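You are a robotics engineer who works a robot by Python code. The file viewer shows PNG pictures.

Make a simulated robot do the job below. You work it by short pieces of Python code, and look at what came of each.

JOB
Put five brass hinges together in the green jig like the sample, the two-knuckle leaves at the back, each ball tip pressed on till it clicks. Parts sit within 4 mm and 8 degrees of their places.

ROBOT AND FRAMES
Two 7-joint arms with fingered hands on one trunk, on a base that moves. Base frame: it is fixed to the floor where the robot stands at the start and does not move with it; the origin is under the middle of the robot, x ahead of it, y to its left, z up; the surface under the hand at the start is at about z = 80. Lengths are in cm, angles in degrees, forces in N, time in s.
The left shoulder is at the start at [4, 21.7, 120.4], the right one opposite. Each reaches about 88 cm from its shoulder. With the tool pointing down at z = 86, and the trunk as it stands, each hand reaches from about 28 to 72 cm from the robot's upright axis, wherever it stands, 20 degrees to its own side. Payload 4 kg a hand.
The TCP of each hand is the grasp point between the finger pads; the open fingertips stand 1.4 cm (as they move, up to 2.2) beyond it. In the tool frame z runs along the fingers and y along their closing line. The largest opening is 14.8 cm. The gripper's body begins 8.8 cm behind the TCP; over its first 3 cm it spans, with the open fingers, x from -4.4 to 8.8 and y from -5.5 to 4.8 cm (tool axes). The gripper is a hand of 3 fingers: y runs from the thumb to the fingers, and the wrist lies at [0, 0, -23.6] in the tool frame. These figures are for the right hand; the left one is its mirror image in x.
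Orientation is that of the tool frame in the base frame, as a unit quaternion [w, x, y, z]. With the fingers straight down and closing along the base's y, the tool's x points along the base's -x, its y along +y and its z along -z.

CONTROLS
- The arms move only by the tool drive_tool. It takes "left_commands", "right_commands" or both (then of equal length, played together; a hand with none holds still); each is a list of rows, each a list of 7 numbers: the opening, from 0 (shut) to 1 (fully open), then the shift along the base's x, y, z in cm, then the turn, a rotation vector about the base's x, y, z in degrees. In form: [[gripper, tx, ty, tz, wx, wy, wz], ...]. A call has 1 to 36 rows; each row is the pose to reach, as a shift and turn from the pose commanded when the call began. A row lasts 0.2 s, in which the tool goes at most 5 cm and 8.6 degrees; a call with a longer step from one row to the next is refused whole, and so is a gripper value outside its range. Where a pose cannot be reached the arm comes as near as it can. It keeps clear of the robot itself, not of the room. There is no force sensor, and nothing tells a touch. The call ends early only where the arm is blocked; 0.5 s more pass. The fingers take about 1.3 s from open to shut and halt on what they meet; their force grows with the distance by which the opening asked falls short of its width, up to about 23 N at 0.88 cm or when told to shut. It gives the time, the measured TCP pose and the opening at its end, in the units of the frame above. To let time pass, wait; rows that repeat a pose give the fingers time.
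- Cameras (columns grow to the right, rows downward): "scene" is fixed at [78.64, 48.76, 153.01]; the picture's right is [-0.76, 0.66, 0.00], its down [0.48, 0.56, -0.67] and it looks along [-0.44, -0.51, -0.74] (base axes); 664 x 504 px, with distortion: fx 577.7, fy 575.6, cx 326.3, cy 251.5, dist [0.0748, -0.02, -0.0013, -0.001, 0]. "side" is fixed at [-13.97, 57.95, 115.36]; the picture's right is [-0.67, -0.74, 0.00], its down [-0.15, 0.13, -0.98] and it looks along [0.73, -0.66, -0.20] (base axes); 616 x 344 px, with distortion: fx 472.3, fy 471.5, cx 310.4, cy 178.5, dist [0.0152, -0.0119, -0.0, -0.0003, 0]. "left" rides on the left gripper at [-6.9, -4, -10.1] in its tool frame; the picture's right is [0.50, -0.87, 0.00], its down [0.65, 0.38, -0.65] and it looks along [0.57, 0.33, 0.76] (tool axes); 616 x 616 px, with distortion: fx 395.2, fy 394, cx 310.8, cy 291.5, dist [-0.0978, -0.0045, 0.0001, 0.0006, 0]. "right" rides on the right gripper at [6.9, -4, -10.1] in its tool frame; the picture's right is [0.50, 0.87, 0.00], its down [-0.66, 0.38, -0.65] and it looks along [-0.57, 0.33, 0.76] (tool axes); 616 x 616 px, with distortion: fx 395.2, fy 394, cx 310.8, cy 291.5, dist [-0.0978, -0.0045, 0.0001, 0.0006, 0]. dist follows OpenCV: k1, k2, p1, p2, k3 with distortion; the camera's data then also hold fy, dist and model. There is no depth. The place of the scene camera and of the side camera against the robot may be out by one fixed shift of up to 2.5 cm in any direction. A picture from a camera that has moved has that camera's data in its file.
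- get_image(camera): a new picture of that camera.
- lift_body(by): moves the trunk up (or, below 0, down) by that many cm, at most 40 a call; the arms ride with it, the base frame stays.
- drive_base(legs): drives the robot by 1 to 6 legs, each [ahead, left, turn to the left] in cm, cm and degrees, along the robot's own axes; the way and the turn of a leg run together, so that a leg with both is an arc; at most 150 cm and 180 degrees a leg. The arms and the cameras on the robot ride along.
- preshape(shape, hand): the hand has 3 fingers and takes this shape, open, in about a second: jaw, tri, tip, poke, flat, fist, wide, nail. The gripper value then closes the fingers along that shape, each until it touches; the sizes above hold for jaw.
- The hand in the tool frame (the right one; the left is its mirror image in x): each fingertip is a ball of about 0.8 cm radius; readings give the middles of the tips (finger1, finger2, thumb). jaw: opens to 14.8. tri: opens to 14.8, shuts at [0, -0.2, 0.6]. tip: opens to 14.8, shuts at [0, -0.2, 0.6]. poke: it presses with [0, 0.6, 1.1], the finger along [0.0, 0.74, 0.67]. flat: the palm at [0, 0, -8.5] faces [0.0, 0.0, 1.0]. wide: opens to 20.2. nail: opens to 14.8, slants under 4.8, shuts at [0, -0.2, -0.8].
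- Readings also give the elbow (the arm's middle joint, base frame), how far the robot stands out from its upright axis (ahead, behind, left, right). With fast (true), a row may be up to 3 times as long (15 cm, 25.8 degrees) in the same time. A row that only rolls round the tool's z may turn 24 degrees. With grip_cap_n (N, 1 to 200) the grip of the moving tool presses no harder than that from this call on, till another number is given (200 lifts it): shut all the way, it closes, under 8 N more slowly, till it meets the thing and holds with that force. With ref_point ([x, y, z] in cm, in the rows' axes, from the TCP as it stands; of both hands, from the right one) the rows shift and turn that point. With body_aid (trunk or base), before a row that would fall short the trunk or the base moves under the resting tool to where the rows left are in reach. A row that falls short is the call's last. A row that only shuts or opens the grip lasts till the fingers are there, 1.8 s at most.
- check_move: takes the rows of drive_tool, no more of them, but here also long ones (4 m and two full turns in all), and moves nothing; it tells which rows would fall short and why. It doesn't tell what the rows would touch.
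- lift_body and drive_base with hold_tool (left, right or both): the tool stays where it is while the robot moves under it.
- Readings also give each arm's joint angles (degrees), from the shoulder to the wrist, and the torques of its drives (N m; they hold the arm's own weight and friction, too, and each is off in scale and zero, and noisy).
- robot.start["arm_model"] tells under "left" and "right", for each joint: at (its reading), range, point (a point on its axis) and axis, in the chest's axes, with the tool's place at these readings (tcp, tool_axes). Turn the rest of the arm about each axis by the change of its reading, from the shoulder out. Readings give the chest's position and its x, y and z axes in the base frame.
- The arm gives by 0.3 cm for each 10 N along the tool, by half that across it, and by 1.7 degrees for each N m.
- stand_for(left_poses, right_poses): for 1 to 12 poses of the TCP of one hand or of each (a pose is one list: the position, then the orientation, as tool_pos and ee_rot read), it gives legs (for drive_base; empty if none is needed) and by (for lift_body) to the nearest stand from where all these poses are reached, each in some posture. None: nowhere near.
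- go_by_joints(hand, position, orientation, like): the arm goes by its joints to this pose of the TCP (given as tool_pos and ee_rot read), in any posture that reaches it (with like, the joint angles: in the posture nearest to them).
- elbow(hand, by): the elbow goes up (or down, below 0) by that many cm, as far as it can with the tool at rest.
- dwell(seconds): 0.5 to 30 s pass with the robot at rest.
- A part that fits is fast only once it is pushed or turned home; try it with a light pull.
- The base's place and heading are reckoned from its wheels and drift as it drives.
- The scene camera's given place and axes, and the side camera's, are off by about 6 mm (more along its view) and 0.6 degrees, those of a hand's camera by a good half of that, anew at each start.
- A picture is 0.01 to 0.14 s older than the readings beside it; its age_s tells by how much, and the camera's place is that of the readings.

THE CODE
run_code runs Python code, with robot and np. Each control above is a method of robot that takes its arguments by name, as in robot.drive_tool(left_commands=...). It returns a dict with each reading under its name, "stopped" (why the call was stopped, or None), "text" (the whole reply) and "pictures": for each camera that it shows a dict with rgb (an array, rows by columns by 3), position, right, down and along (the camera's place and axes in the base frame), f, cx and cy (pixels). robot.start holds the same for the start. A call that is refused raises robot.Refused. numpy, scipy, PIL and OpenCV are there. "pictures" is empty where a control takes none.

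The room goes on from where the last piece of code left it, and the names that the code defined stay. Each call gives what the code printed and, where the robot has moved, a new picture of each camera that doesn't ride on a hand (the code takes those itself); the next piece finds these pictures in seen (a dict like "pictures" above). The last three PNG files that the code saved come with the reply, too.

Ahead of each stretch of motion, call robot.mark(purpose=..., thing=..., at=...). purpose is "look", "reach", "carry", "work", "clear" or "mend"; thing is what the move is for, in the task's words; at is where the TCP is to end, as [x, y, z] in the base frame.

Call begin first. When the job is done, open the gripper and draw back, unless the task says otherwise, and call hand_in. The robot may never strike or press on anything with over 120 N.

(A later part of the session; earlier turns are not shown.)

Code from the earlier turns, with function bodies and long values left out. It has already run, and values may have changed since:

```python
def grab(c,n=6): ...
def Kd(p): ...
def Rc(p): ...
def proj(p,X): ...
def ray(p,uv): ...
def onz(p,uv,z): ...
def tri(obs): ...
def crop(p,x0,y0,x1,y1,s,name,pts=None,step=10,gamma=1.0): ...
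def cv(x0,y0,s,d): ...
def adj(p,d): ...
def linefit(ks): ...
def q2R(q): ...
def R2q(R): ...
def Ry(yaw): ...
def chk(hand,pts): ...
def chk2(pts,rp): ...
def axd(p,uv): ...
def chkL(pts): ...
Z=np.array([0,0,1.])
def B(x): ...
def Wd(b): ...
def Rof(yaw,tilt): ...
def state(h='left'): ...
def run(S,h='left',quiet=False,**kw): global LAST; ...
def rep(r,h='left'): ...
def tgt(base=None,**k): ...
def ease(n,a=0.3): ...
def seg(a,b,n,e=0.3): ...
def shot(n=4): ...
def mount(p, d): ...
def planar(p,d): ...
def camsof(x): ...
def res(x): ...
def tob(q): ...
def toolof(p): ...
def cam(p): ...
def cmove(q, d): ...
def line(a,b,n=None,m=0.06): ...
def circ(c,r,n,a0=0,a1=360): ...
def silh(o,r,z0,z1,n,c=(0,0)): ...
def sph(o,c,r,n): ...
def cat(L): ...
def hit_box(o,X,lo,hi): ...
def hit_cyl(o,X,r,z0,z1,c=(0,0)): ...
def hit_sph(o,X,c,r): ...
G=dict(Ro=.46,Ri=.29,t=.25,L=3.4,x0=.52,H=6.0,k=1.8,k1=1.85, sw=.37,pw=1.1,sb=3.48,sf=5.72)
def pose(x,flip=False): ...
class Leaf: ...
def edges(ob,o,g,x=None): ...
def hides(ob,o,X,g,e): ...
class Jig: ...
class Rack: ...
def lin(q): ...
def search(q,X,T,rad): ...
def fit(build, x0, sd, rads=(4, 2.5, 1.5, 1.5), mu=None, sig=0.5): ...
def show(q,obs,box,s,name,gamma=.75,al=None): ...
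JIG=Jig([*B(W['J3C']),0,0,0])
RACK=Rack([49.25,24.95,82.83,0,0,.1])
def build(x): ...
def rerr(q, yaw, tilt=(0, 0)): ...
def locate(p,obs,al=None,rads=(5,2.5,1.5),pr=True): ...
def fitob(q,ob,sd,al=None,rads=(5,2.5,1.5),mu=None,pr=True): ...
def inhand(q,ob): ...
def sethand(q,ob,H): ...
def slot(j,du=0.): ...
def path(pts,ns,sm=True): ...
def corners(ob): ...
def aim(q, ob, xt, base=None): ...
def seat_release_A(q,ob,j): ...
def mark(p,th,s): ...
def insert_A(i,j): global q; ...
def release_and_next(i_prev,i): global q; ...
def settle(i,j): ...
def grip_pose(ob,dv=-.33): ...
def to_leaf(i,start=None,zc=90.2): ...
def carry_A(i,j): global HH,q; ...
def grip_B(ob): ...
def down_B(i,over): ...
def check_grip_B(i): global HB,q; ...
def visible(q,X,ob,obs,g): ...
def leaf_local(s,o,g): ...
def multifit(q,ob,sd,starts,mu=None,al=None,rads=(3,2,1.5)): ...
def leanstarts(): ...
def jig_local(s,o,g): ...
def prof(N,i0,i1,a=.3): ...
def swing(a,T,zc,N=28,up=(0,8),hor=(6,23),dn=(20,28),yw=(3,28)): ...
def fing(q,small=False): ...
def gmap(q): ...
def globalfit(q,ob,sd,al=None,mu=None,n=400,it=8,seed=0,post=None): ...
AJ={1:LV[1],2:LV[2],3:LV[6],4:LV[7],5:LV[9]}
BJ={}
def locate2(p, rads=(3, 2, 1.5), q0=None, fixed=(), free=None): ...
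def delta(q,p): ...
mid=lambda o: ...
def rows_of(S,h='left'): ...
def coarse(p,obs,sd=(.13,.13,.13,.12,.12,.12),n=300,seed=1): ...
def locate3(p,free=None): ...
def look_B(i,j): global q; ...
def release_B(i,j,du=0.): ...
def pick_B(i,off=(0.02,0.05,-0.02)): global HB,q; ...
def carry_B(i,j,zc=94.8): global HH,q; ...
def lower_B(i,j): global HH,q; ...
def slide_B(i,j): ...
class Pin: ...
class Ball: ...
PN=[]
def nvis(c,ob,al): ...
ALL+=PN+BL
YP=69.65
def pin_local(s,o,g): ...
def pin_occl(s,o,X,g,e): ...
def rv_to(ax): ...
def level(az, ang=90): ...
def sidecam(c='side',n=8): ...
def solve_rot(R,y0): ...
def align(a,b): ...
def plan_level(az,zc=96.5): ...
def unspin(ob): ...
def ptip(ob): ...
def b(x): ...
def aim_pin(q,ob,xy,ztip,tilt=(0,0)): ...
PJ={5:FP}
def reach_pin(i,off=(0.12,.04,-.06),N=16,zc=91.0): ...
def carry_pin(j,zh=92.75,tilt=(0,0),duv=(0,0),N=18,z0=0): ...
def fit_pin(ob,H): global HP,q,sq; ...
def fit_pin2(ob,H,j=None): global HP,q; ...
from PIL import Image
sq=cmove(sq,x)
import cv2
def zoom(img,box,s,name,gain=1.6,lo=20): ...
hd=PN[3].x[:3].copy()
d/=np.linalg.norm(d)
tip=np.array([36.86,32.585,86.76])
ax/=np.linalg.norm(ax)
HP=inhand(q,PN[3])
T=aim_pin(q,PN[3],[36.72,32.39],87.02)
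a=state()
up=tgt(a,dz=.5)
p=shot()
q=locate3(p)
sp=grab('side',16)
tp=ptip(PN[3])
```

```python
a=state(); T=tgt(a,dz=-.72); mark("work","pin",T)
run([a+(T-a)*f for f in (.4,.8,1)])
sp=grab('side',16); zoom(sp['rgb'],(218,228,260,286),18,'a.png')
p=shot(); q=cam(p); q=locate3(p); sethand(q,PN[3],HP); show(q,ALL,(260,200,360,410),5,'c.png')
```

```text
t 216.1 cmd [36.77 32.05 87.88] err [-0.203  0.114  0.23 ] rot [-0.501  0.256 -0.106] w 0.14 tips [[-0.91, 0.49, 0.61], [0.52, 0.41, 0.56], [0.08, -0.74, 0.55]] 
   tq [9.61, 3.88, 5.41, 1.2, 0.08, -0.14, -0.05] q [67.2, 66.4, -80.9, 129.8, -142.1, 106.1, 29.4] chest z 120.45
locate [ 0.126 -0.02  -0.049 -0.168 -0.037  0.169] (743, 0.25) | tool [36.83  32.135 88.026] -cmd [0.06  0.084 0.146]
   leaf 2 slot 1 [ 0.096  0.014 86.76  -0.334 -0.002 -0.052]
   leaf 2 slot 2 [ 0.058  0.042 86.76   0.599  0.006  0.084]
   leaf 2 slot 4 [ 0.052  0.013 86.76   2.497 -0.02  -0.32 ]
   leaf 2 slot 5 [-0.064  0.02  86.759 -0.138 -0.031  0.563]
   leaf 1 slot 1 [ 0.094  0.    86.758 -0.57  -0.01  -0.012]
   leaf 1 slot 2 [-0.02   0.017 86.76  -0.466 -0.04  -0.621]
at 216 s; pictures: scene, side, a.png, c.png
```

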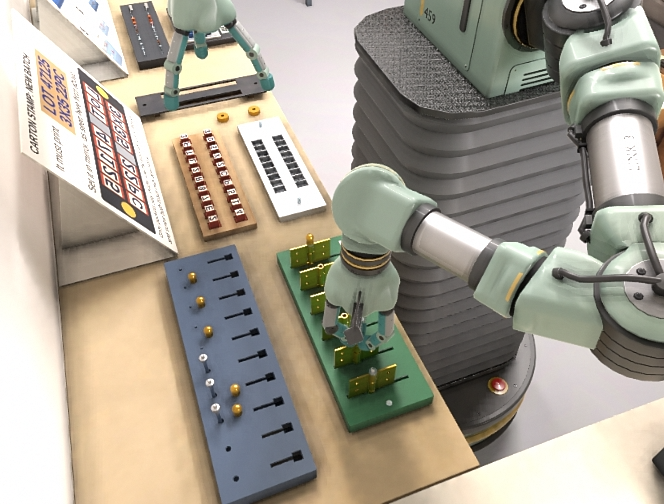

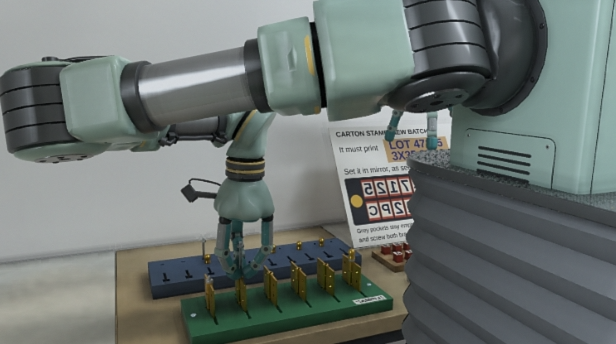

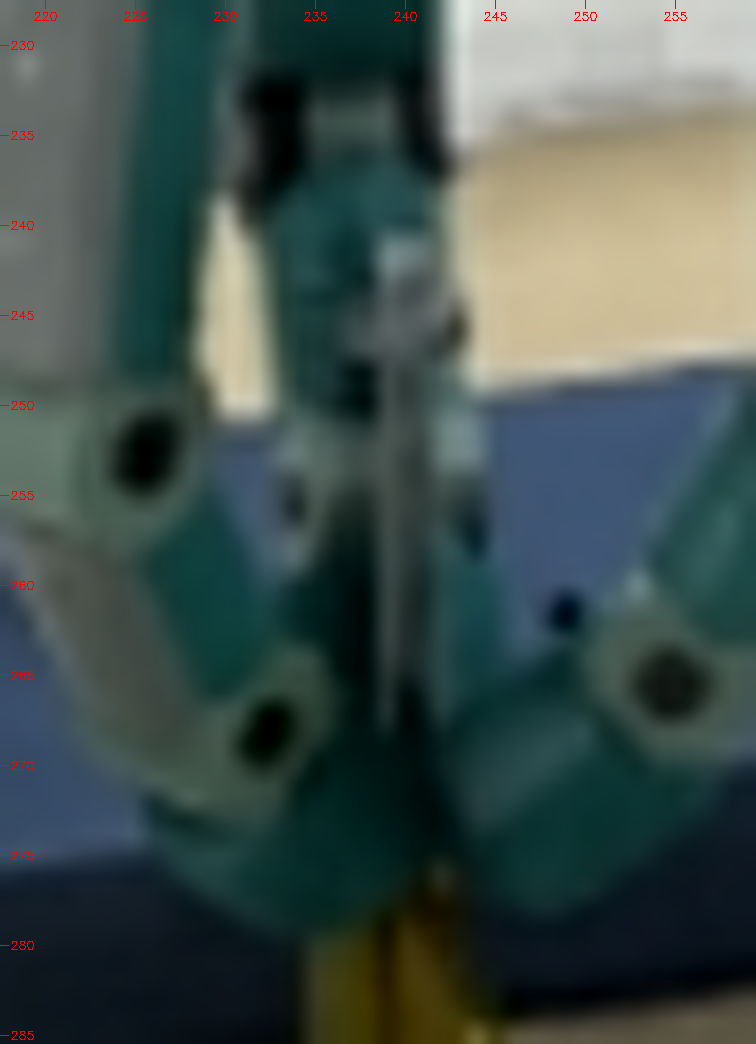

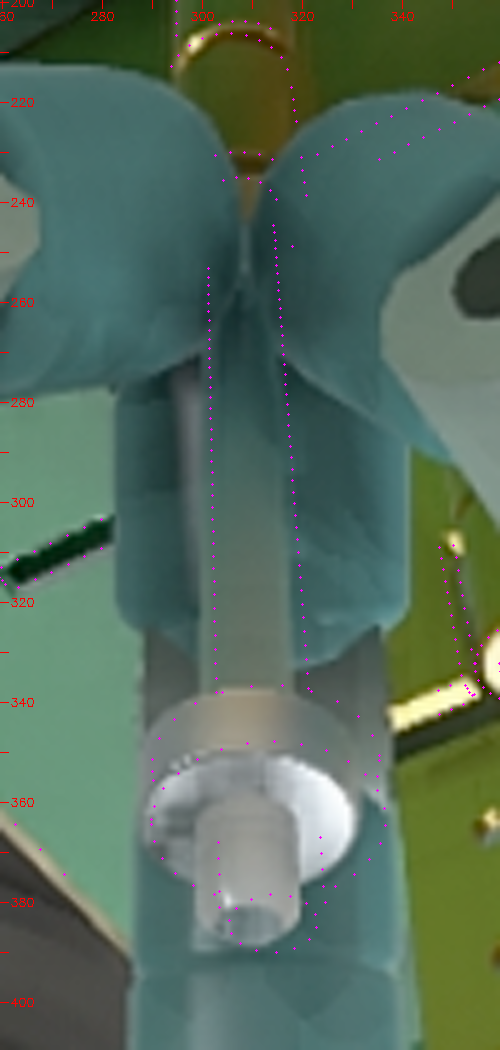

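```python
a=state(); mark("work","pin",a)
run([tgt(a,w=.7),tgt(a,w=.7),tgt(a,w=.7)])
sp=grab('side',16); zoom(sp['rgb'],(218,228,260,286),18,'a.png')
p=shot(); q=cam(p); q=locate3(p); show(q,[JIG]+list(AJ.values())+list(BJ.values()),(250,170,370,410),4,'c.png')
```

```text
t 217.2 cmd [36.77 32.05 87.88] err [-0.212  0.11   0.22 ] rot [-0.501  0.256 -0.106] w 0.64 tips [[-1.1, 0.67, 0.64], [1.05, 0.68, 0.6], [-0.04, -1.05, 0.61]] 
   tq [10.21, 4.51, 5.34, 1.49, 0.11, -0.07, -0.03] q [67.2, 66.4, -80.9, 129.8, -142.0, 106.2, 29.4] chest z 120.45
locate [ 0.132 -0.016 -0.057 -0.173 -0.014  0.173] (773, 0.26) | tool [36.822 32.134 88.009] -cmd [0.051 0.084 0.129]
   leaf 2 slot 1 [ 0.106  0.017 86.76  -0.363 -0.007  0.081]
   leaf 2 slot 2 [ 0.062  0.039 86.759  0.619  0.011  0.224]
   leaf 2 slot 4 [ 0.051  0.033 86.761  2.102 -0.055 -0.959]
   leaf 2 slot 5 [-0.06   0.019 86.759 -0.228 -0.043  0.659]
   leaf 1 slot 1 [ 0.087 -0.002 86.757 -0.94  -0.023  0.095]
   leaf 1 slot 2 [-0.02   0.012 86.76  -0.524 -0.03  -0.662]
at 217 s; pictures: scene, side, a.png, c.png
```

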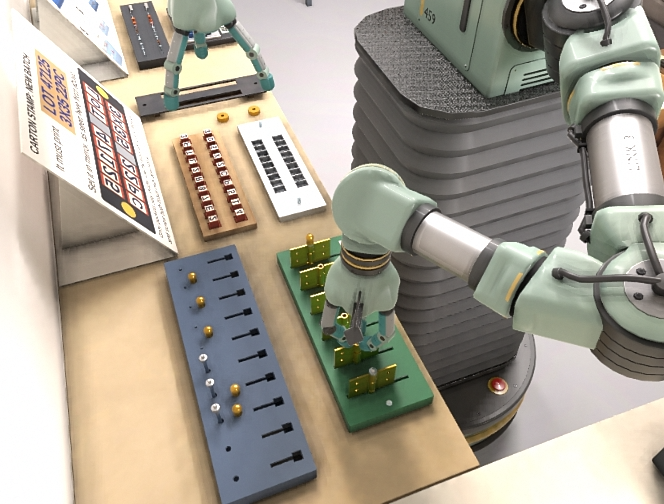

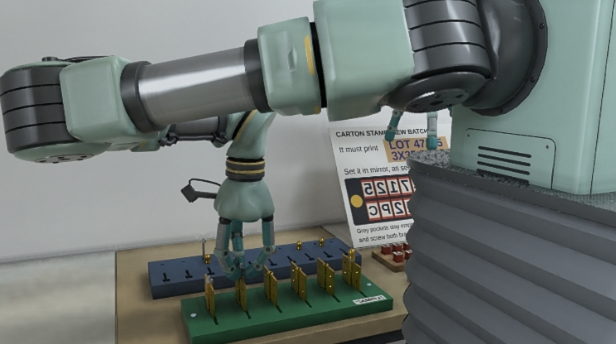

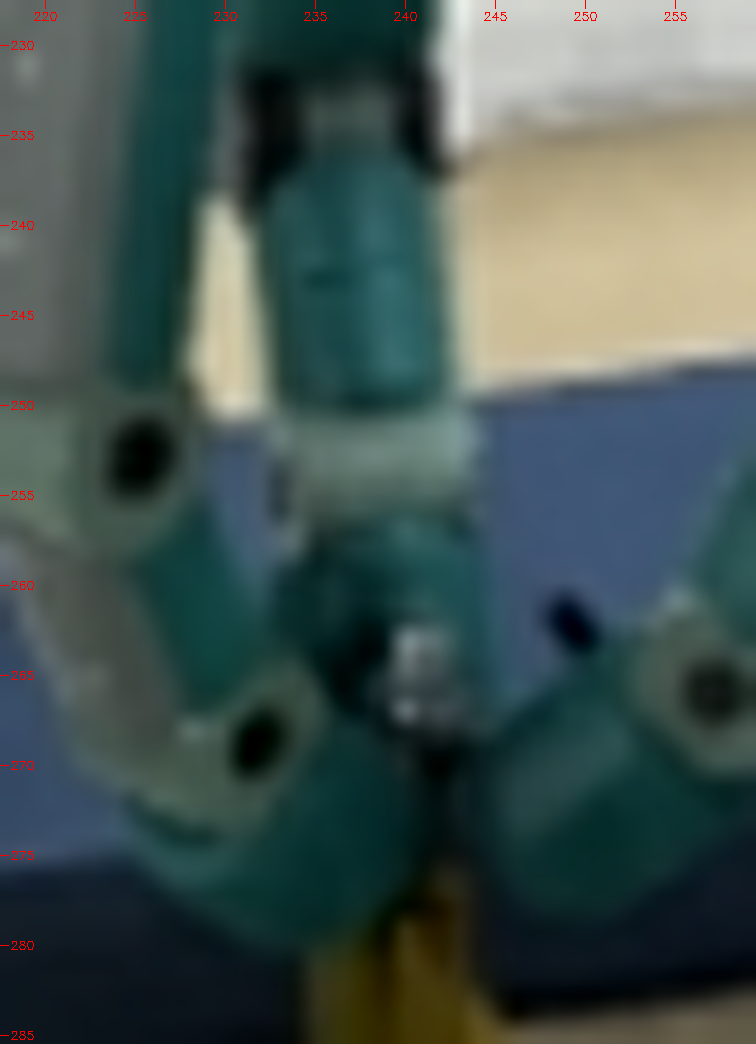

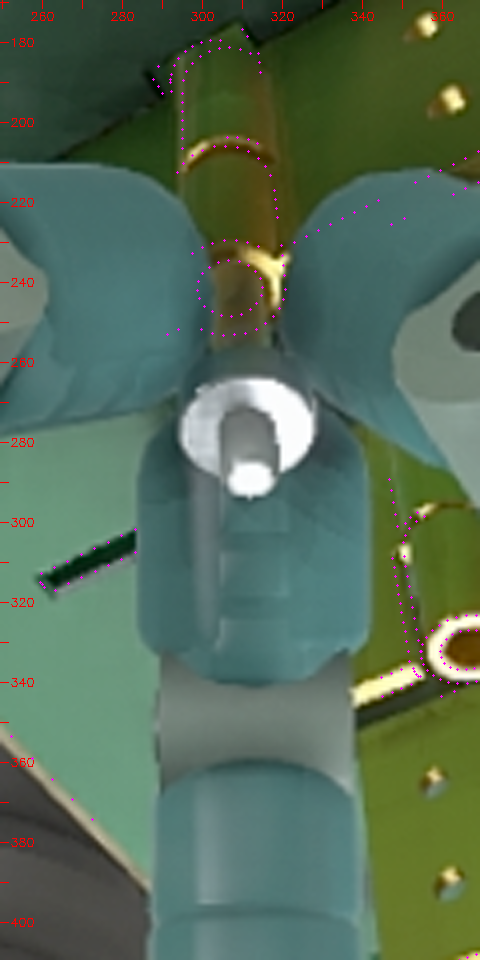

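```python
a=state(); T=tgt(a,w=2.4,z=90.0,tu=0,tv=0,u=36.8,v=32.25); mark("clear","pin",T)
run([tgt(a,w=1.6),tgt(a,w=2.4),tgt(a,w=2.4,dz=.3),a*.4+T*.6+np.r_[0,0,0,0,0,0,.4*(2.4-.7)/14.8],T])
p=shot(); q=cam(p); PN[3].x=np.r_[AJ[4].x[:2],87.13,0,0,0]; q=locate3(p); globalfit(q,PN[3],[.08,.08,.1,1,1,.001]); show(q,ALL,(230,110,390,330),5,'c.png')
sp=grab('side',16); zoom(sp['rgb'],(200,250,270,310),12,'a.png')
```

```text
t 220.0 cmd [36.8  32.25 90.  ] err [-0.087  0.096  0.26 ] rot [ 0.     0.    -0.165] w 2.34 tips [[-1.82, 0.94, 0.55], [1.76, 1.0, 0.6], [0.05, -2.06, 0.61]] 
   tq [9.71, 3.51, 5.43, 0.82, 0.12, -0.16, -0.06] q [69.5, 67.5, -78.8, 127.5, -135.4, 107.4, 25.0] chest z 120.45
locate [ 0.144  0.072  0.021 -0.098 -0.025  0.037] (834, 0.25) | tool [36.891 32.378 90.049] -cmd [0.091 0.128 0.049]
   leaf 2 slot 1 [ 0.103  0.021 86.759 -0.321  0.012  0.226]
   leaf 2 slot 2 [ 0.058  0.049 86.758  0.291  0.006  0.078]
   leaf 2 slot 4 [ 0.058 -0.007 86.759  2.467 -0.056  0.26 ]
   leaf 2 slot 5 [-0.063  0.018 86.759 -0.178 -0.041  0.52 ]
   leaf 1 slot 1 [ 0.084  0.006 86.758 -0.521 -0.037  0.152]
   leaf 1 slot 2 [-0.021  0.021 86.76  -0.304 -0.033 -0.673]
fit [36.742 32.362 87.017  1.062 -0.541  0.   ] sd [0.019 0.035 0.065 0.745 0.737 0.001] (55, 0.64) score 59 of 65
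at 220 s; pictures: scene, side, c.png, a.png
```

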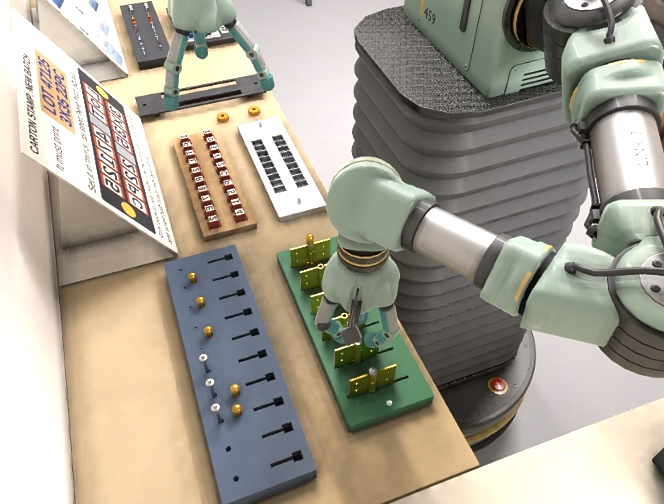

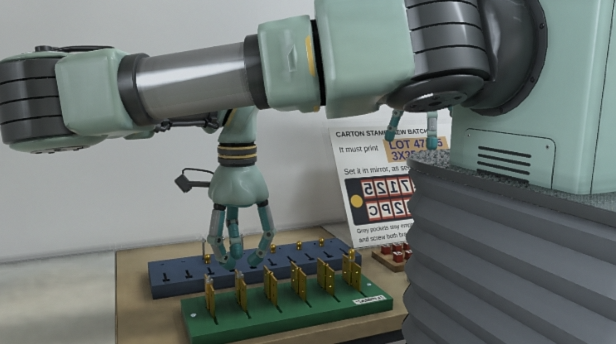

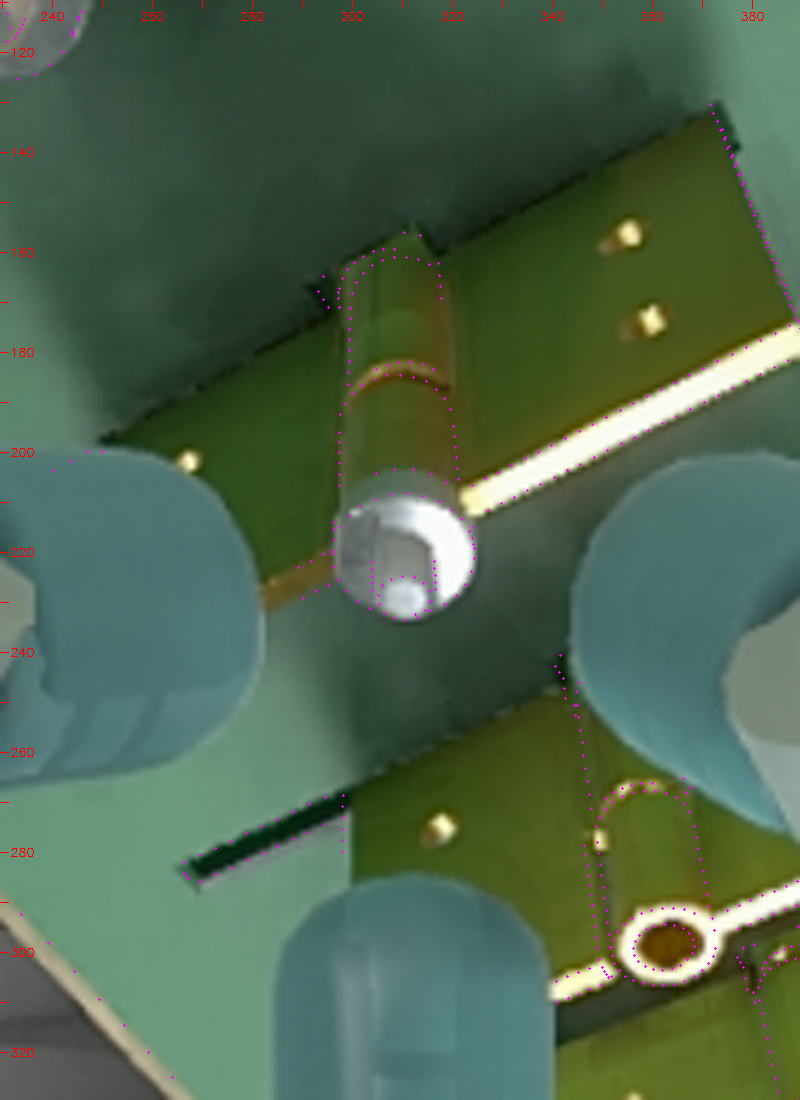

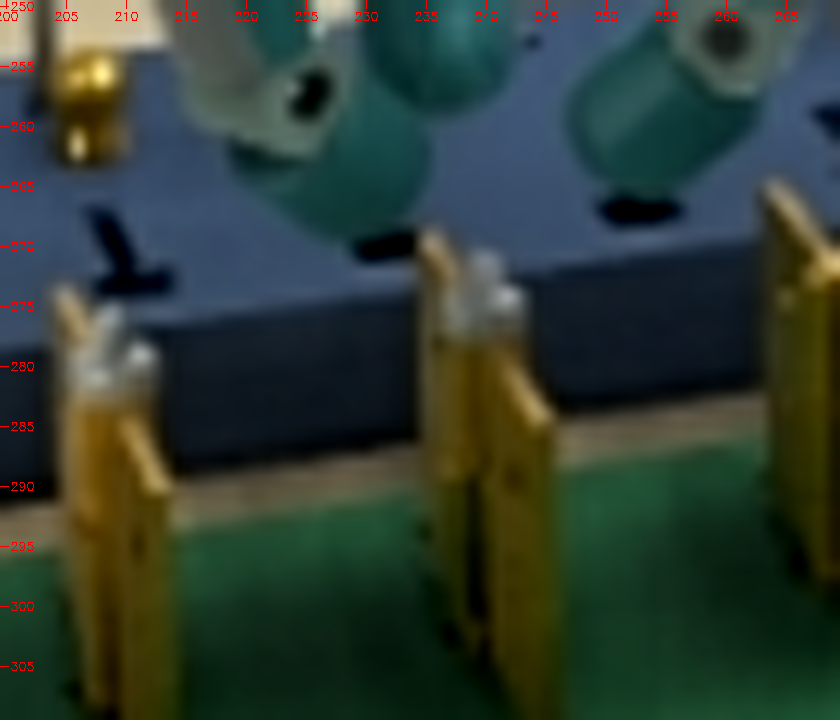

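```python
PN[3].x=np.r_[AJ[4].x[:2],87.13,0,0,0]; PJ[4]=PN[3]
def reach_pin(i,off=(0.13,.04,-.06),N=16,zc=91.0,yaw=YP+.4):
    ob=PN[i]; t,R=pose(ob.x); c=t-R.apply(Z)*1.5
    g=np.r_[np.array([c[0],c[1],85.42])-off,yaw,0,0,2.4/14.8]; over=tgt(g,z=89.6); a=state()
    S=swing(a,over,max(zc,a[2]),N=N,up=(0,4),hor=(1,N-1),dn=(N-8,N),yw=(0,N))
    for s,f in zip(S,prof(N,0,min(N,9))): s[6]=a[6]+(g[6]-a[6])*f
    S+=[tgt(g,dz=3.0),tgt(g,dz=1.8),tgt(g,dz=.8),tgt(g,dz=.2),g]
    c=robot.check_move(left_commands=rows_of(S))['text']; print(c.split('\n')[0])
    if not c.startswith('every'): return
    mark("reach","pin",g); r=run(S); print('elbow',B(r['left_elbow']))
print([p_.x for p_ in PN[:3]])
reach_pin(2,yaw=66.5,N=14)
p=shot(); q=locate(p,[RACK],rads=(8,5,2.5,1.5)); print(q['T'],inhand(q,PN[2])[0])
show(q,ALL,(200,120,420,400),4,'a.png')
```

```text
[array([57.264, 27.134, 86.701, -1.69 ,  0.378,  0.   ]), array([57.227, 31.125, 86.682, -1.482,  0.105,  0.   ]), array([57.346, 34.882, 86.688,  0.912,  1.499, -0.   ])]
every row is in reach
t 224.2 cmd [57.176 34.866 85.48 ] err [-0.082  0.069  0.09 ] rot [-0.253  0.044  0.149] w 2.34 tips [[-1.82, 0.94, 0.55], [1.76, 1.0, 0.6], [0.05, -2.06, 0.61]] 
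   tq [16.29, 2.31, 6.06, 0.63, 0.14, -0.17, -0.01] q [73.8, 44.1, -81.7, 73.1, -131.2, 100.4, -5.7] chest z 120.56
elbow [ 30.93   45.378 112.66 ]
locate [ 0.174 -0.157 -0.014 -0.044  0.065 -0.125] sd [0.005 0.004 0.009] (240, 0.38) | tool [57.303 34.885 85.392] -cmd [ 0.127  0.019 -0.088]
[57.303 34.885 85.392] [ 0.005 -0.041 -1.296]
at 224 s; pictures: scene, side, a.png
```

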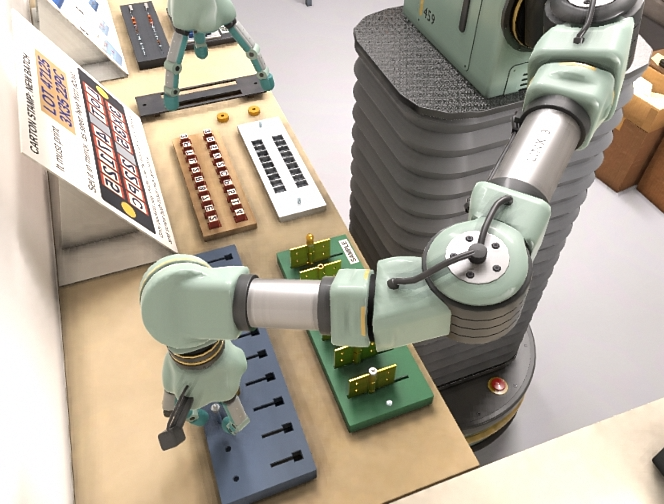

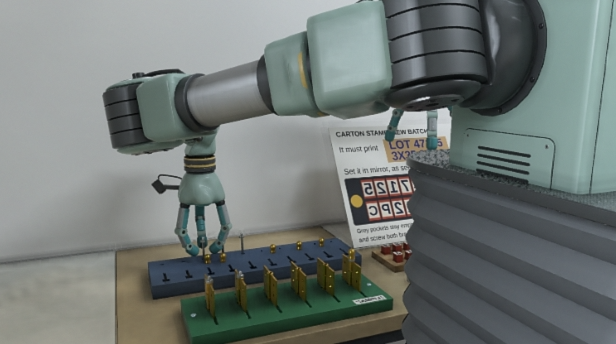

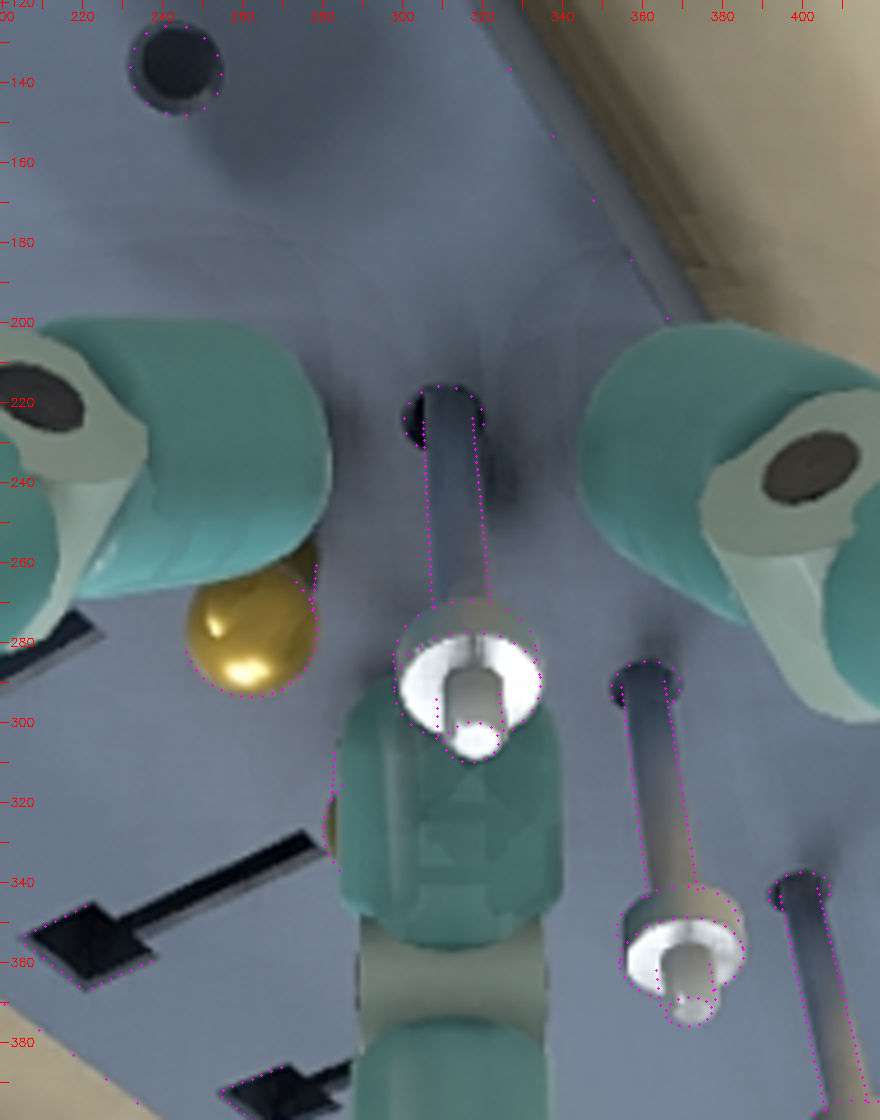

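```python
run([tgt(g=0)]*3,grip_cap_n=3)
p=shot(); q=locate(p,[RACK],rads=(8,5,2.5,1.5)); x0=PN[2].x.copy()
globalfit(q,PN[2],[.15,.15,.01,2.5,2.5,.001],n=600); HP=inhand(q,PN[2]); print(HP[0],HP[1].apply(-Z),x0)
show(q,ALL,(260,190,360,330),8,'a.png')
```

```text
t 226.1 cmd [57.176 34.866 85.48 ] err [-0.082  0.069  0.07 ] rot [-0.253  0.044  0.149] w 0.14 tips [[-0.83, 0.42, 0.6], [0.82, 0.46, 0.59], [-0.04, -0.7, 0.63]] 
   tq [17.57, 3.12, 5.61, 1.23, 0.21, 0.0, -0.04] q [73.7, 44.1, -81.7, 73.1, -131.2, 100.4, -5.7] chest z 120.56
locate [ 0.177 -0.162 -0.08  -0.048  0.021 -0.121] sd [0.006 0.005 0.011] (213, 0.35) | tool [57.306 34.88  85.316] -cmd [ 0.13   0.014 -0.164]
fit [57.018 34.835 86.688  3.621 -4.838 -0.   ] sd [0.007 0.009 0.01  0.631 0.484 0.001] (68, 0.72) score 61 of 89
[ 0.064  0.285 -1.372] [-0.071 -0.081  0.994] [57.346 34.882 86.688  0.912  1.499 -0.   ]
at 226 s; pictures: scene, side, a.png
```

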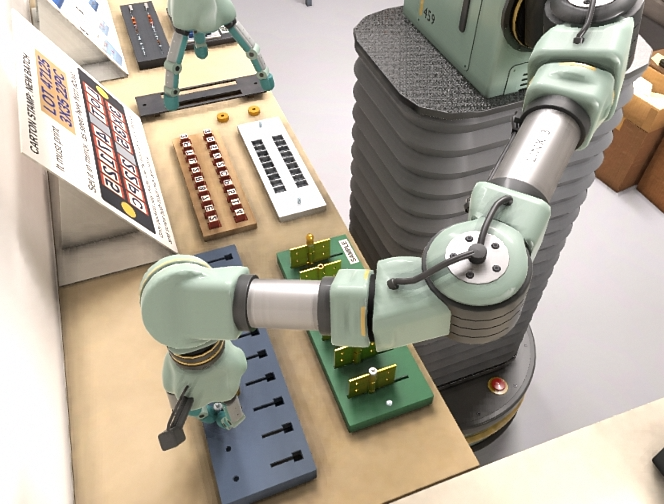

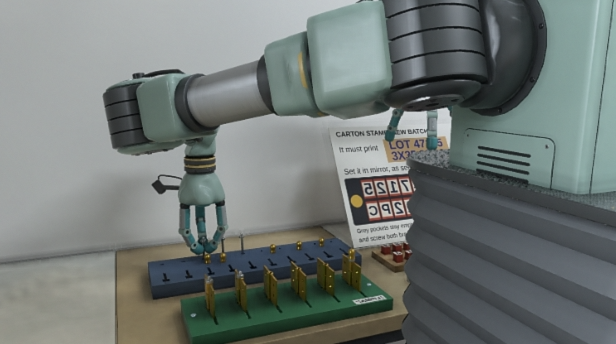

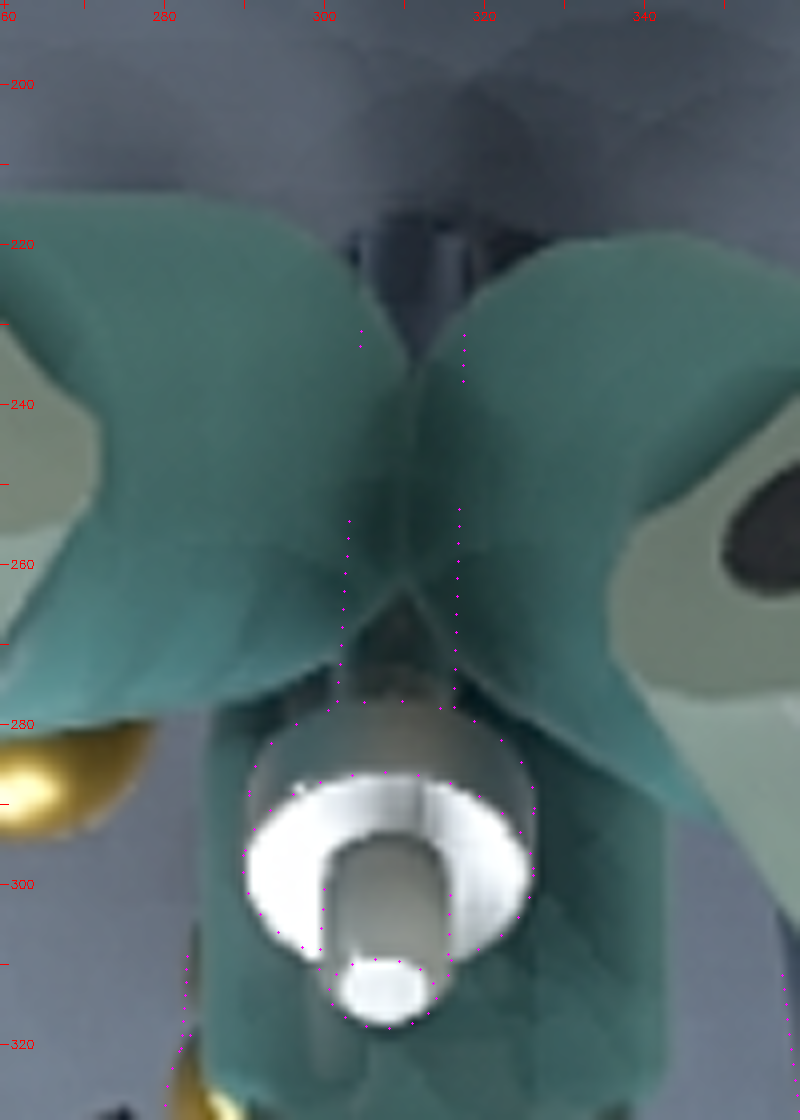

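```python
PN[2].x[3:]=[1.5,-3.0,0]; HP=inhand(q,PN[2])
carry_pin(3,zh=92.45,duv=(0,-.1),N=17)
fit_pin2(PN[2],HP)
sq=sidecam(n=16); stand=list(AJ.values())+list(BJ.values())
x,e,st=fit(lambda x:[(cc,o,o.x,G,ALL) for cc in [cmove(sq,x)] for o in stand+[JIG]],np.zeros(6),[.1]*3+[.03]*3,rads=(1.5,1.25)); sq=cmove(sq,x); print(x)
u,v=proj(sq,AJ[3].x[:3])[0].round().astype(int); zoom(sq['rgb'],(u-20,v-48,u+20,v+10),18,'b.png')
tp=ptip(PN[2]); print('side px: hole',proj(sq,AJ[3].x[:3]),'tip',proj(sq,tp),'collar',proj(sq,PN[2].x[:3]-[0,0,.25]))
```

```text
t 229.8 cmd [36.705 27.304 92.45 ] err [-0.247  0.063  0.15 ] rot [-0.348  0.101 -0.16 ] w 0.09 tips [[-0.83, 0.42, 0.6], [0.86, 0.52, 0.58], [-0.04, -0.7, 0.63]] 
   tq [10.78, 3.34, 5.55, 1.27, 0.2, -0.16, -0.01] q [73.9, 60.6, -78.8, 131.3, -135.0, 113.3, 32.1] chest z 120.41
locate [ 0.05  -0.071  0.039 -0.125 -0.078  0.014] (501, 0.34) | tool [36.72  27.325 92.551] -cmd [0.014 0.021 0.101]
   leaf 2 slot 3 [ 0.052  0.012 86.758 -0.495 -0.003 -0.133]
   leaf 2 slot 4 [ 0.069 -0.031 86.759  2.563  0.03   0.206]
   leaf 1 slot 3 [ 0.072  0.023 86.758  0.465 -0.012  0.124]
expected [36.435 27.27  93.924  1.43  -2.911  0.   ] tip [36.747 27.424 87.783]
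fit [36.444 27.284 93.905  1.348 -1.617  0.   ] sd [0.016 0.027 0.035 0.169 0.115 0.001] (101, 0.57) score 87 of 132
in hand [ 0.05   0.276 -1.353] [-0.031 -0.028  0.999] tip [36.618 27.428 87.759] tool [36.72  27.325 92.551]
[-0.009 -0.014  0.011  0.019 -0.014 -0.003]
side px: hole [[269.733 272.091]] tip [[269.731 266.686]] collar [[270.495 232.53 ]]
at 230 s; pictures: scene, side, a.png, b.png
```

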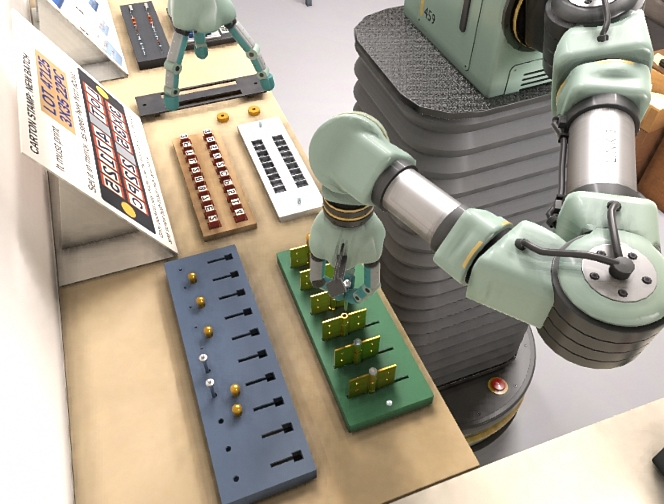

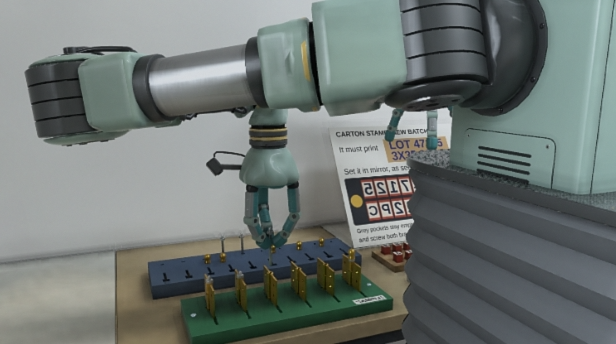

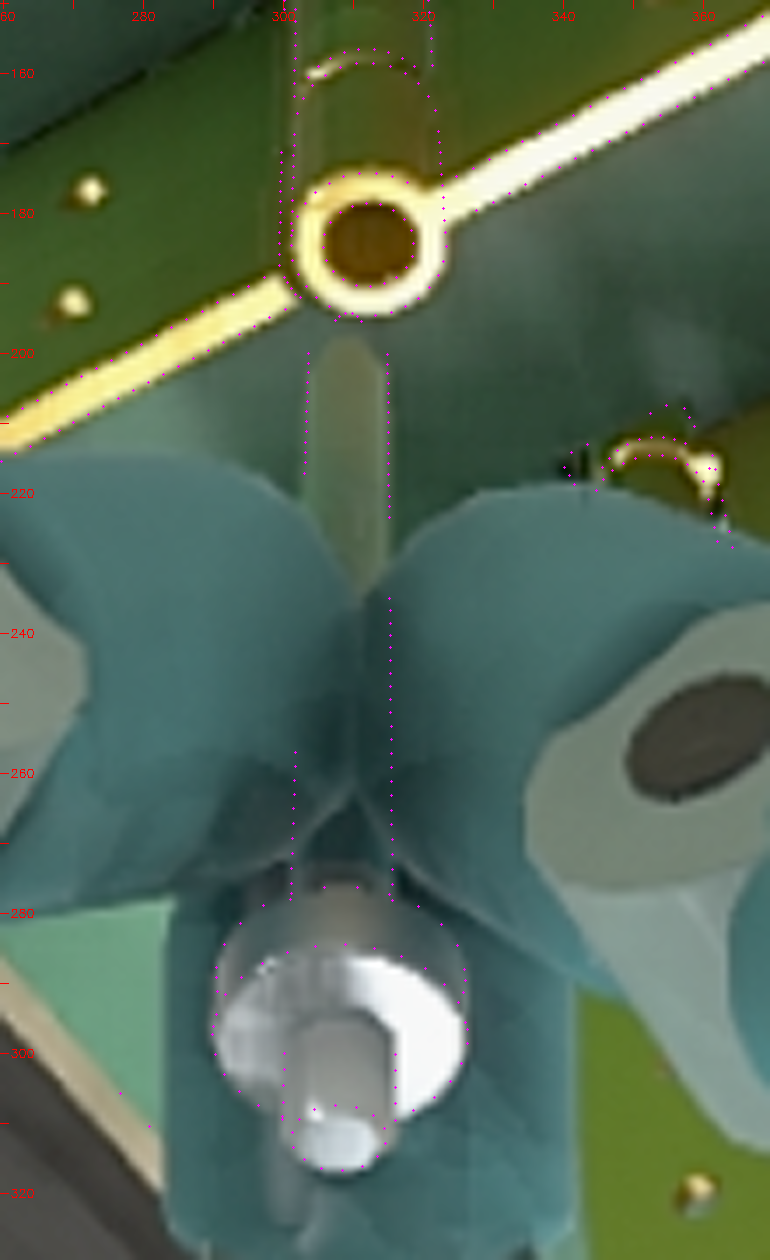

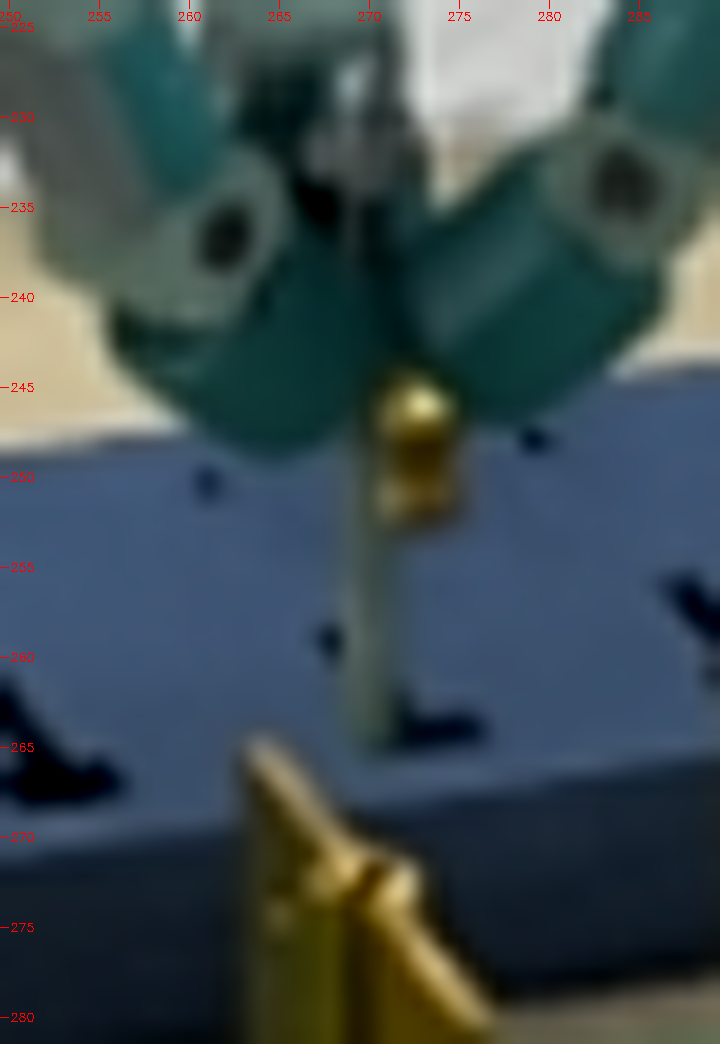

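```python
im=sq['rgb'].astype(float); k=im[...,1]-im[...,2]
np.set_printoptions(linewidth=200)
for y in range(250,269): print(y,k[y,265:276].round().astype(int))
im=grab('left',6)['rgb'].astype(float)
print(im[193:203,305:314,0].astype(int))
```

```text
250 [-14 -14 -14 -10  -2   9  17  26  28  20   4]
251 [-17 -17 -16 -11  -1   9  18  25  26  19   4]
252 [-19 -19 -16 -11  -1   8  14  18  16   9  -2]
253 [-19 -18 -17 -11  -1   5   7   5   1  -5 -10]
254 [-19 -19 -16 -11  -2   3   1  -6 -11 -14 -16]
255 [-19 -18 -16 -10  -2   1  -2  -9 -15 -17 -18]
256 [-19 -19 -17 -10  -2   2  -2 -10 -16 -18 -19]
257 [-20 -19 -17 -10  -1   1  -2 -10 -15 -18 -19]
258 [-20 -19 -16  -9  -1   2  -3 -10 -16 -18 -18]
259 [-19 -18 -14  -8   0   2  -2 -10 -16 -17 -19]
260 [-19 -18 -15  -8   1   2  -2  -9 -15 -18 -18]
261 [-18 -18 -16  -9   0   3  -1  -9 -14 -17 -18]
262 [-18 -17 -16 -10   0   4   1  -7 -13 -16 -17]
263 [-16 -17 -16  -9   0   4   2  -5 -10 -14 -14]
264 [-11 -14 -15 -11  -3   3   1  -5 -10 -12 -13]
265 [  1  -7 -13 -12  -7  -3  -4  -8 -12 -12 -14]
266 [ 14   4  -7 -12 -11 -10 -10 -12 -14 -16 -15]
267 [ 21  15   2  -8 -13 -14 -14 -15 -15 -16 -15]
268 [ 23  22  13   0  -7 -12 -13 -13 -14 -13 -13]
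[[ 50 114 162 206 240 251 252 252 252]
 [ 51  52  57 108 167 196 200 204 199]
 [ 55  56  52  54  57  56  57  65  53]
 [ 54  56  55  56  56  53  52  51  48]
 [ 54  55  56  56  57  58  56  54  50]
 [ 55  54  63  67  69  70  66  56  50]
 [ 55  62  70  72  74  75  73  65  51]
 [ 58  69  72  73  74  74  75  74  58]
 [ 63  70  72  72  73  74  75  78  71]
 [ 66  70  71  71  72  73  75  78  80]]
at 230 s; pictures: none, as the robot has not moved
```

```python
def tip_from(hpx,sx):
    d=ray(q,hpx)[0]; f=lambda t:proj(sq,q['position']+d*t)[0][0]-sx
    from scipy.optimize import brentq
    t=brentq(f,12,22); return q['position']+d*t
for sx in (269.97,269.7,270.25):
    tp=tip_from([309.25,199.3],sx); print(sx,tp,proj(sq,tp),np.linalg.norm(PN[2].x[:3]-tp))
print(tri([(q,np.array([309.25,199.3])),(sq,np.array([269.97,265.2]))]))
print(AJ[3].x, proj(sq,AJ[3].x[:3]))
hp=proj(q,PN[2].x[:3])[0]; print(hp)
for sx in (269.7,269.4):
    d=ray(q,hp)[0]
    from scipy.optimize import brentq
    t=brentq(lambda t:proj(sq,q['position']+d*t)[0][0]-sx,8,16); h=q['position']+d*t; print(h,proj(sq,h-[0,0,.2]))
show(sq,stand+[JIG],(245,255,305,305),14,'a.png',al=ALL)
```

```text
269.97 [36.593 27.393 87.963] [[269.97  265.537]] 5.944534262131285
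269.7 [36.614 27.431 88.046] [[269.7   265.045]] 5.862860329822157
270.25 [36.571 27.353 87.877] [[270.25  266.047]] 6.029641418190284
(array([36.602, 27.4  , 88.007]), [array([0.1, 0.3]), array([-0.1,  0.1])])
[36.752 27.398 86.758 -0.495 -0.003  0.081] [[269.733 272.091]]
[308.076 297.921]
[36.507 27.394 94.044] [[269.714 231.369]]
[36.531 27.436 94.098] [[269.414 231.036]]
at 230 s; pictures: a.png
```

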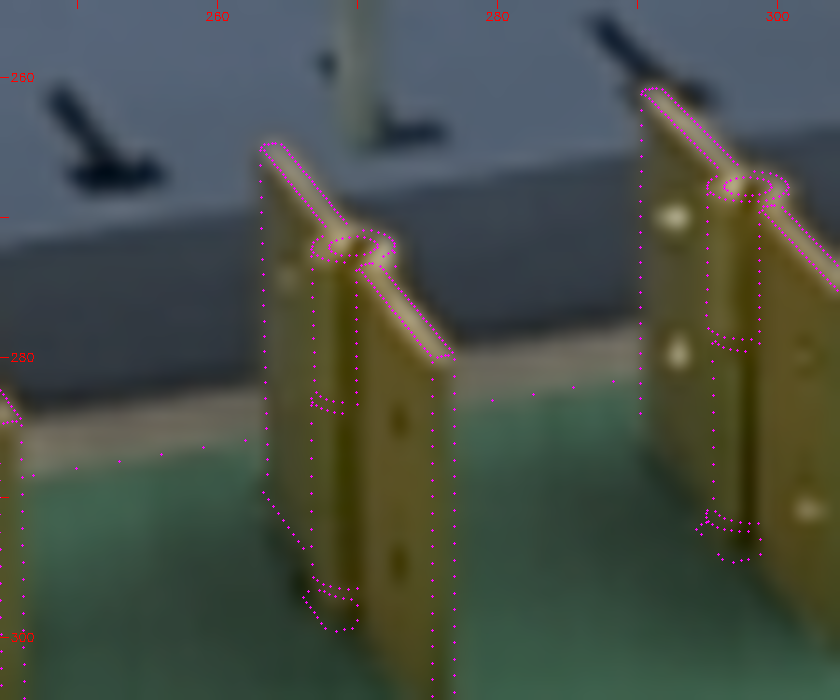

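```python
G['pl']=6.05; G['pc']=.543
def setpin(ob,tip,head):
    global HP
    ax=np.array(head)-tip; ax/=np.linalg.norm(ax); ob.x=np.r_[tip+ax*G['pl'],rv_to(ax)]; HP=inhand(q,ob); print(ob.x,HP[0],HP[1].apply(-Z))
setpin(PN[2],np.array([36.60,27.40,88.0]),[36.51,27.40,94.05])
def check_tip(ob,j):
    global q
    p=shot(); q=cam(p); sethand(q,ob,HP); q=locate3(p); sethand(q,ob,HP); tp=ptip(ob); print('tip',tp,'hole',AJ[j].x[:3],'off',tp-AJ[j].x[:3])
    sp=grab('side',16); u,v=proj(sq,AJ[j].x[:3])[0].round().astype(int); zoom(sp['rgb'],(u-20,v-48,u+20,v+10),14,'b.png')
    show(q,ALL,(270,160,350,330),6,'a.png'); print('side px',proj(sq,tp),proj(sq,AJ[j].x[:3]))
T=aim_pin(q,PN[2],AJ[3].x[:2],86.95); print(T)
a=state(); mark("carry","pin",tgt(T,dz=-3.5))
run([a+(T-a)*f for f in (.35,.8,1)])
check_tip(PN[2],3)
```

```text
[36.51  27.4   94.049  0.    -0.852  0.   ] [-0.065  0.209 -1.499] [-0.007 -0.015  1.   ]
[36.925 27.302 91.398 70.05  -0.     0.852  0.   ]
t 231.0 cmd [36.925 27.302 91.398] err [-0.106 -0.1    0.142] rot [-0.14   0.357 -0.159] w 0.0 tips [[-0.81, 0.59, 0.64], [0.83, 0.45, 0.63], [-0.04, -0.7, 0.63]] 
   tq [10.74, 2.22, 5.47, 0.88, 0.2, -0.08, -0.05] q [72.9, 59.8, -79.5, 129.6, -135.4, 112.6, 31.7] chest z 120.41
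locate [ 0.155 -0.042  0.08  -0.09  -0.077 -0.016] (469, 0.37) | tool [36.932 27.311 91.446] -cmd [0.007 0.01  0.048]
   leaf 2 slot 3 [ 0.05   0.037 86.758 -1.161  0.018 -0.395]
   leaf 2 slot 4 [ 0.076 -0.028 86.759  2.45  -0.034  0.364]
   leaf 1 slot 3 [ 0.05   0.033 86.759  0.442 -0.024  0.629]
tip [36.73  27.395 86.897] hole [36.75  27.423 86.758] off [-0.019 -0.028  0.14 ]
side px [[269.782 271.343]] [[269.595 272.122]]
at 231 s; pictures: scene, side, b.png, a.png
```

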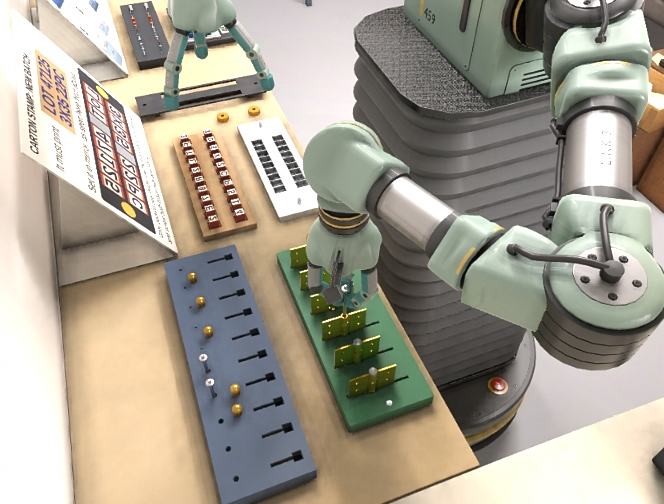

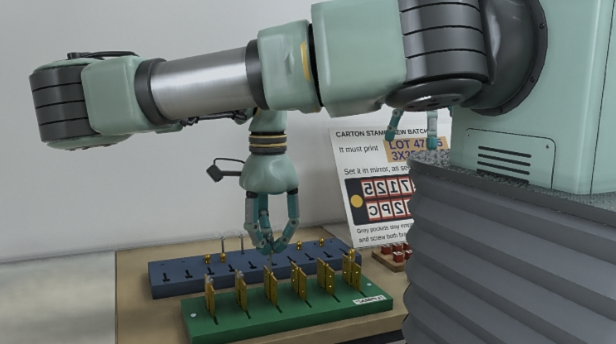

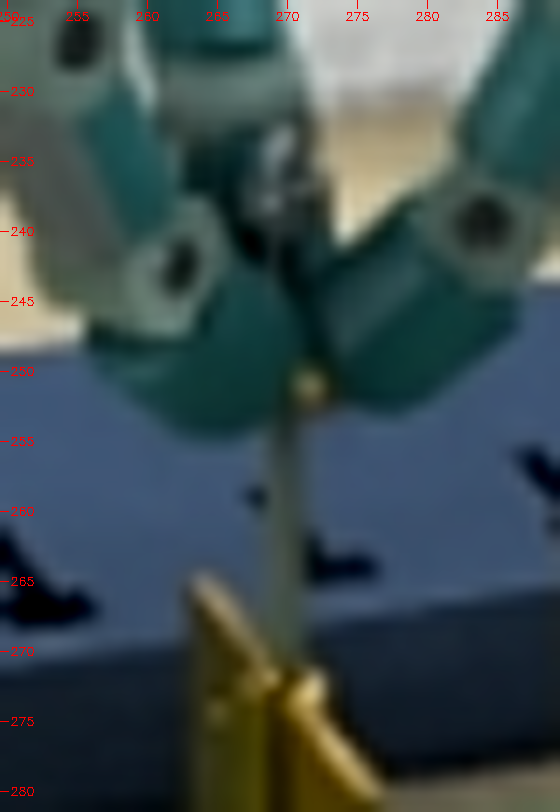

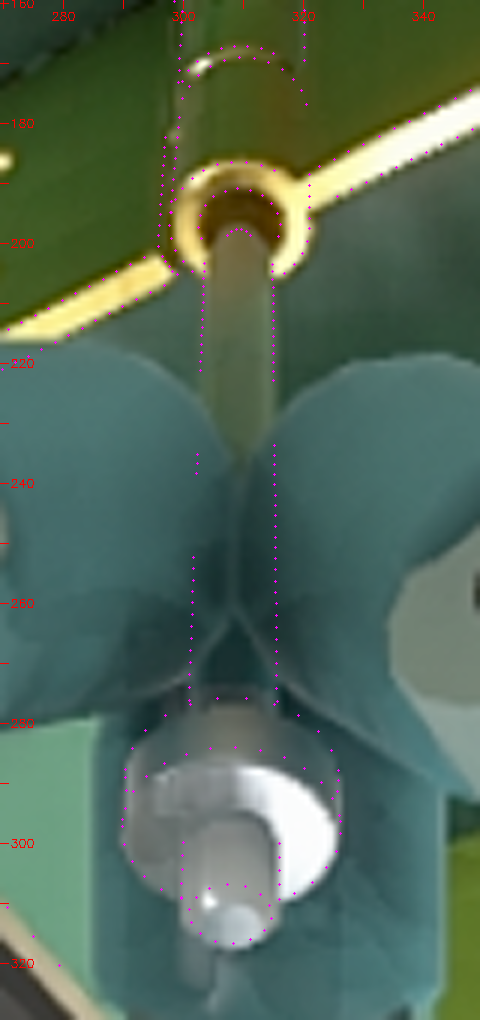

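```python
def insert(ob,j,dz=-3.1):
    a=state(); T=tgt(a,dz=dz); mark("work","pin",T)
    run([a+(T-a)*f for f in (.07,.18,.36,.6,.85,1)])
    check_tip(ob,j)
insert(PN[2],3)
```

```text
t 232.9 cmd [36.925 27.302 88.298] err [-0.093 -0.021  0.122] rot [-0.14   0.357 -0.159] w 0.06 tips [[-0.93, 0.4, 0.58], [0.68, 0.58, 0.52], [-0.04, -0.7, 0.63]] 
   tq [11.06, 3.21, 5.13, 1.2, 0.2, -0.16, -0.06] q [68.7, 59.3, -80.8, 128.1, -138.3, 108.8, 32.7] chest z 120.41
locate [ 0.108 -0.078 -0.102 -0.054 -0.078  0.052] (609, 0.34) | tool [36.983 27.296 88.311] -cmd [ 0.059 -0.006  0.014]
   leaf 2 slot 1 [ 0.074  0.053 86.759 -0.1   -0.007  0.196]
   leaf 2 slot 3 [ 0.049 -0.012 86.759  0.638 -0.026 -1.161]
   leaf 2 slot 4 [ 0.043 -0.012 86.759  0.422 -0.074  0.095]
   leaf 1 slot 1 [ 0.056  0.039 86.759 -0.214 -0.011 -0.212]
   leaf 1 slot 4 [ 0.124  0.066 86.757  0.024 -0.014  0.563]
tip [36.785 27.382 83.763] hole [36.749 27.374 86.759] off [ 0.036  0.007 -2.995]
side px [[269.971 288.961]] [[269.879 272.076]]
at 233 s; pictures: scene, side, b.png, a.png
```

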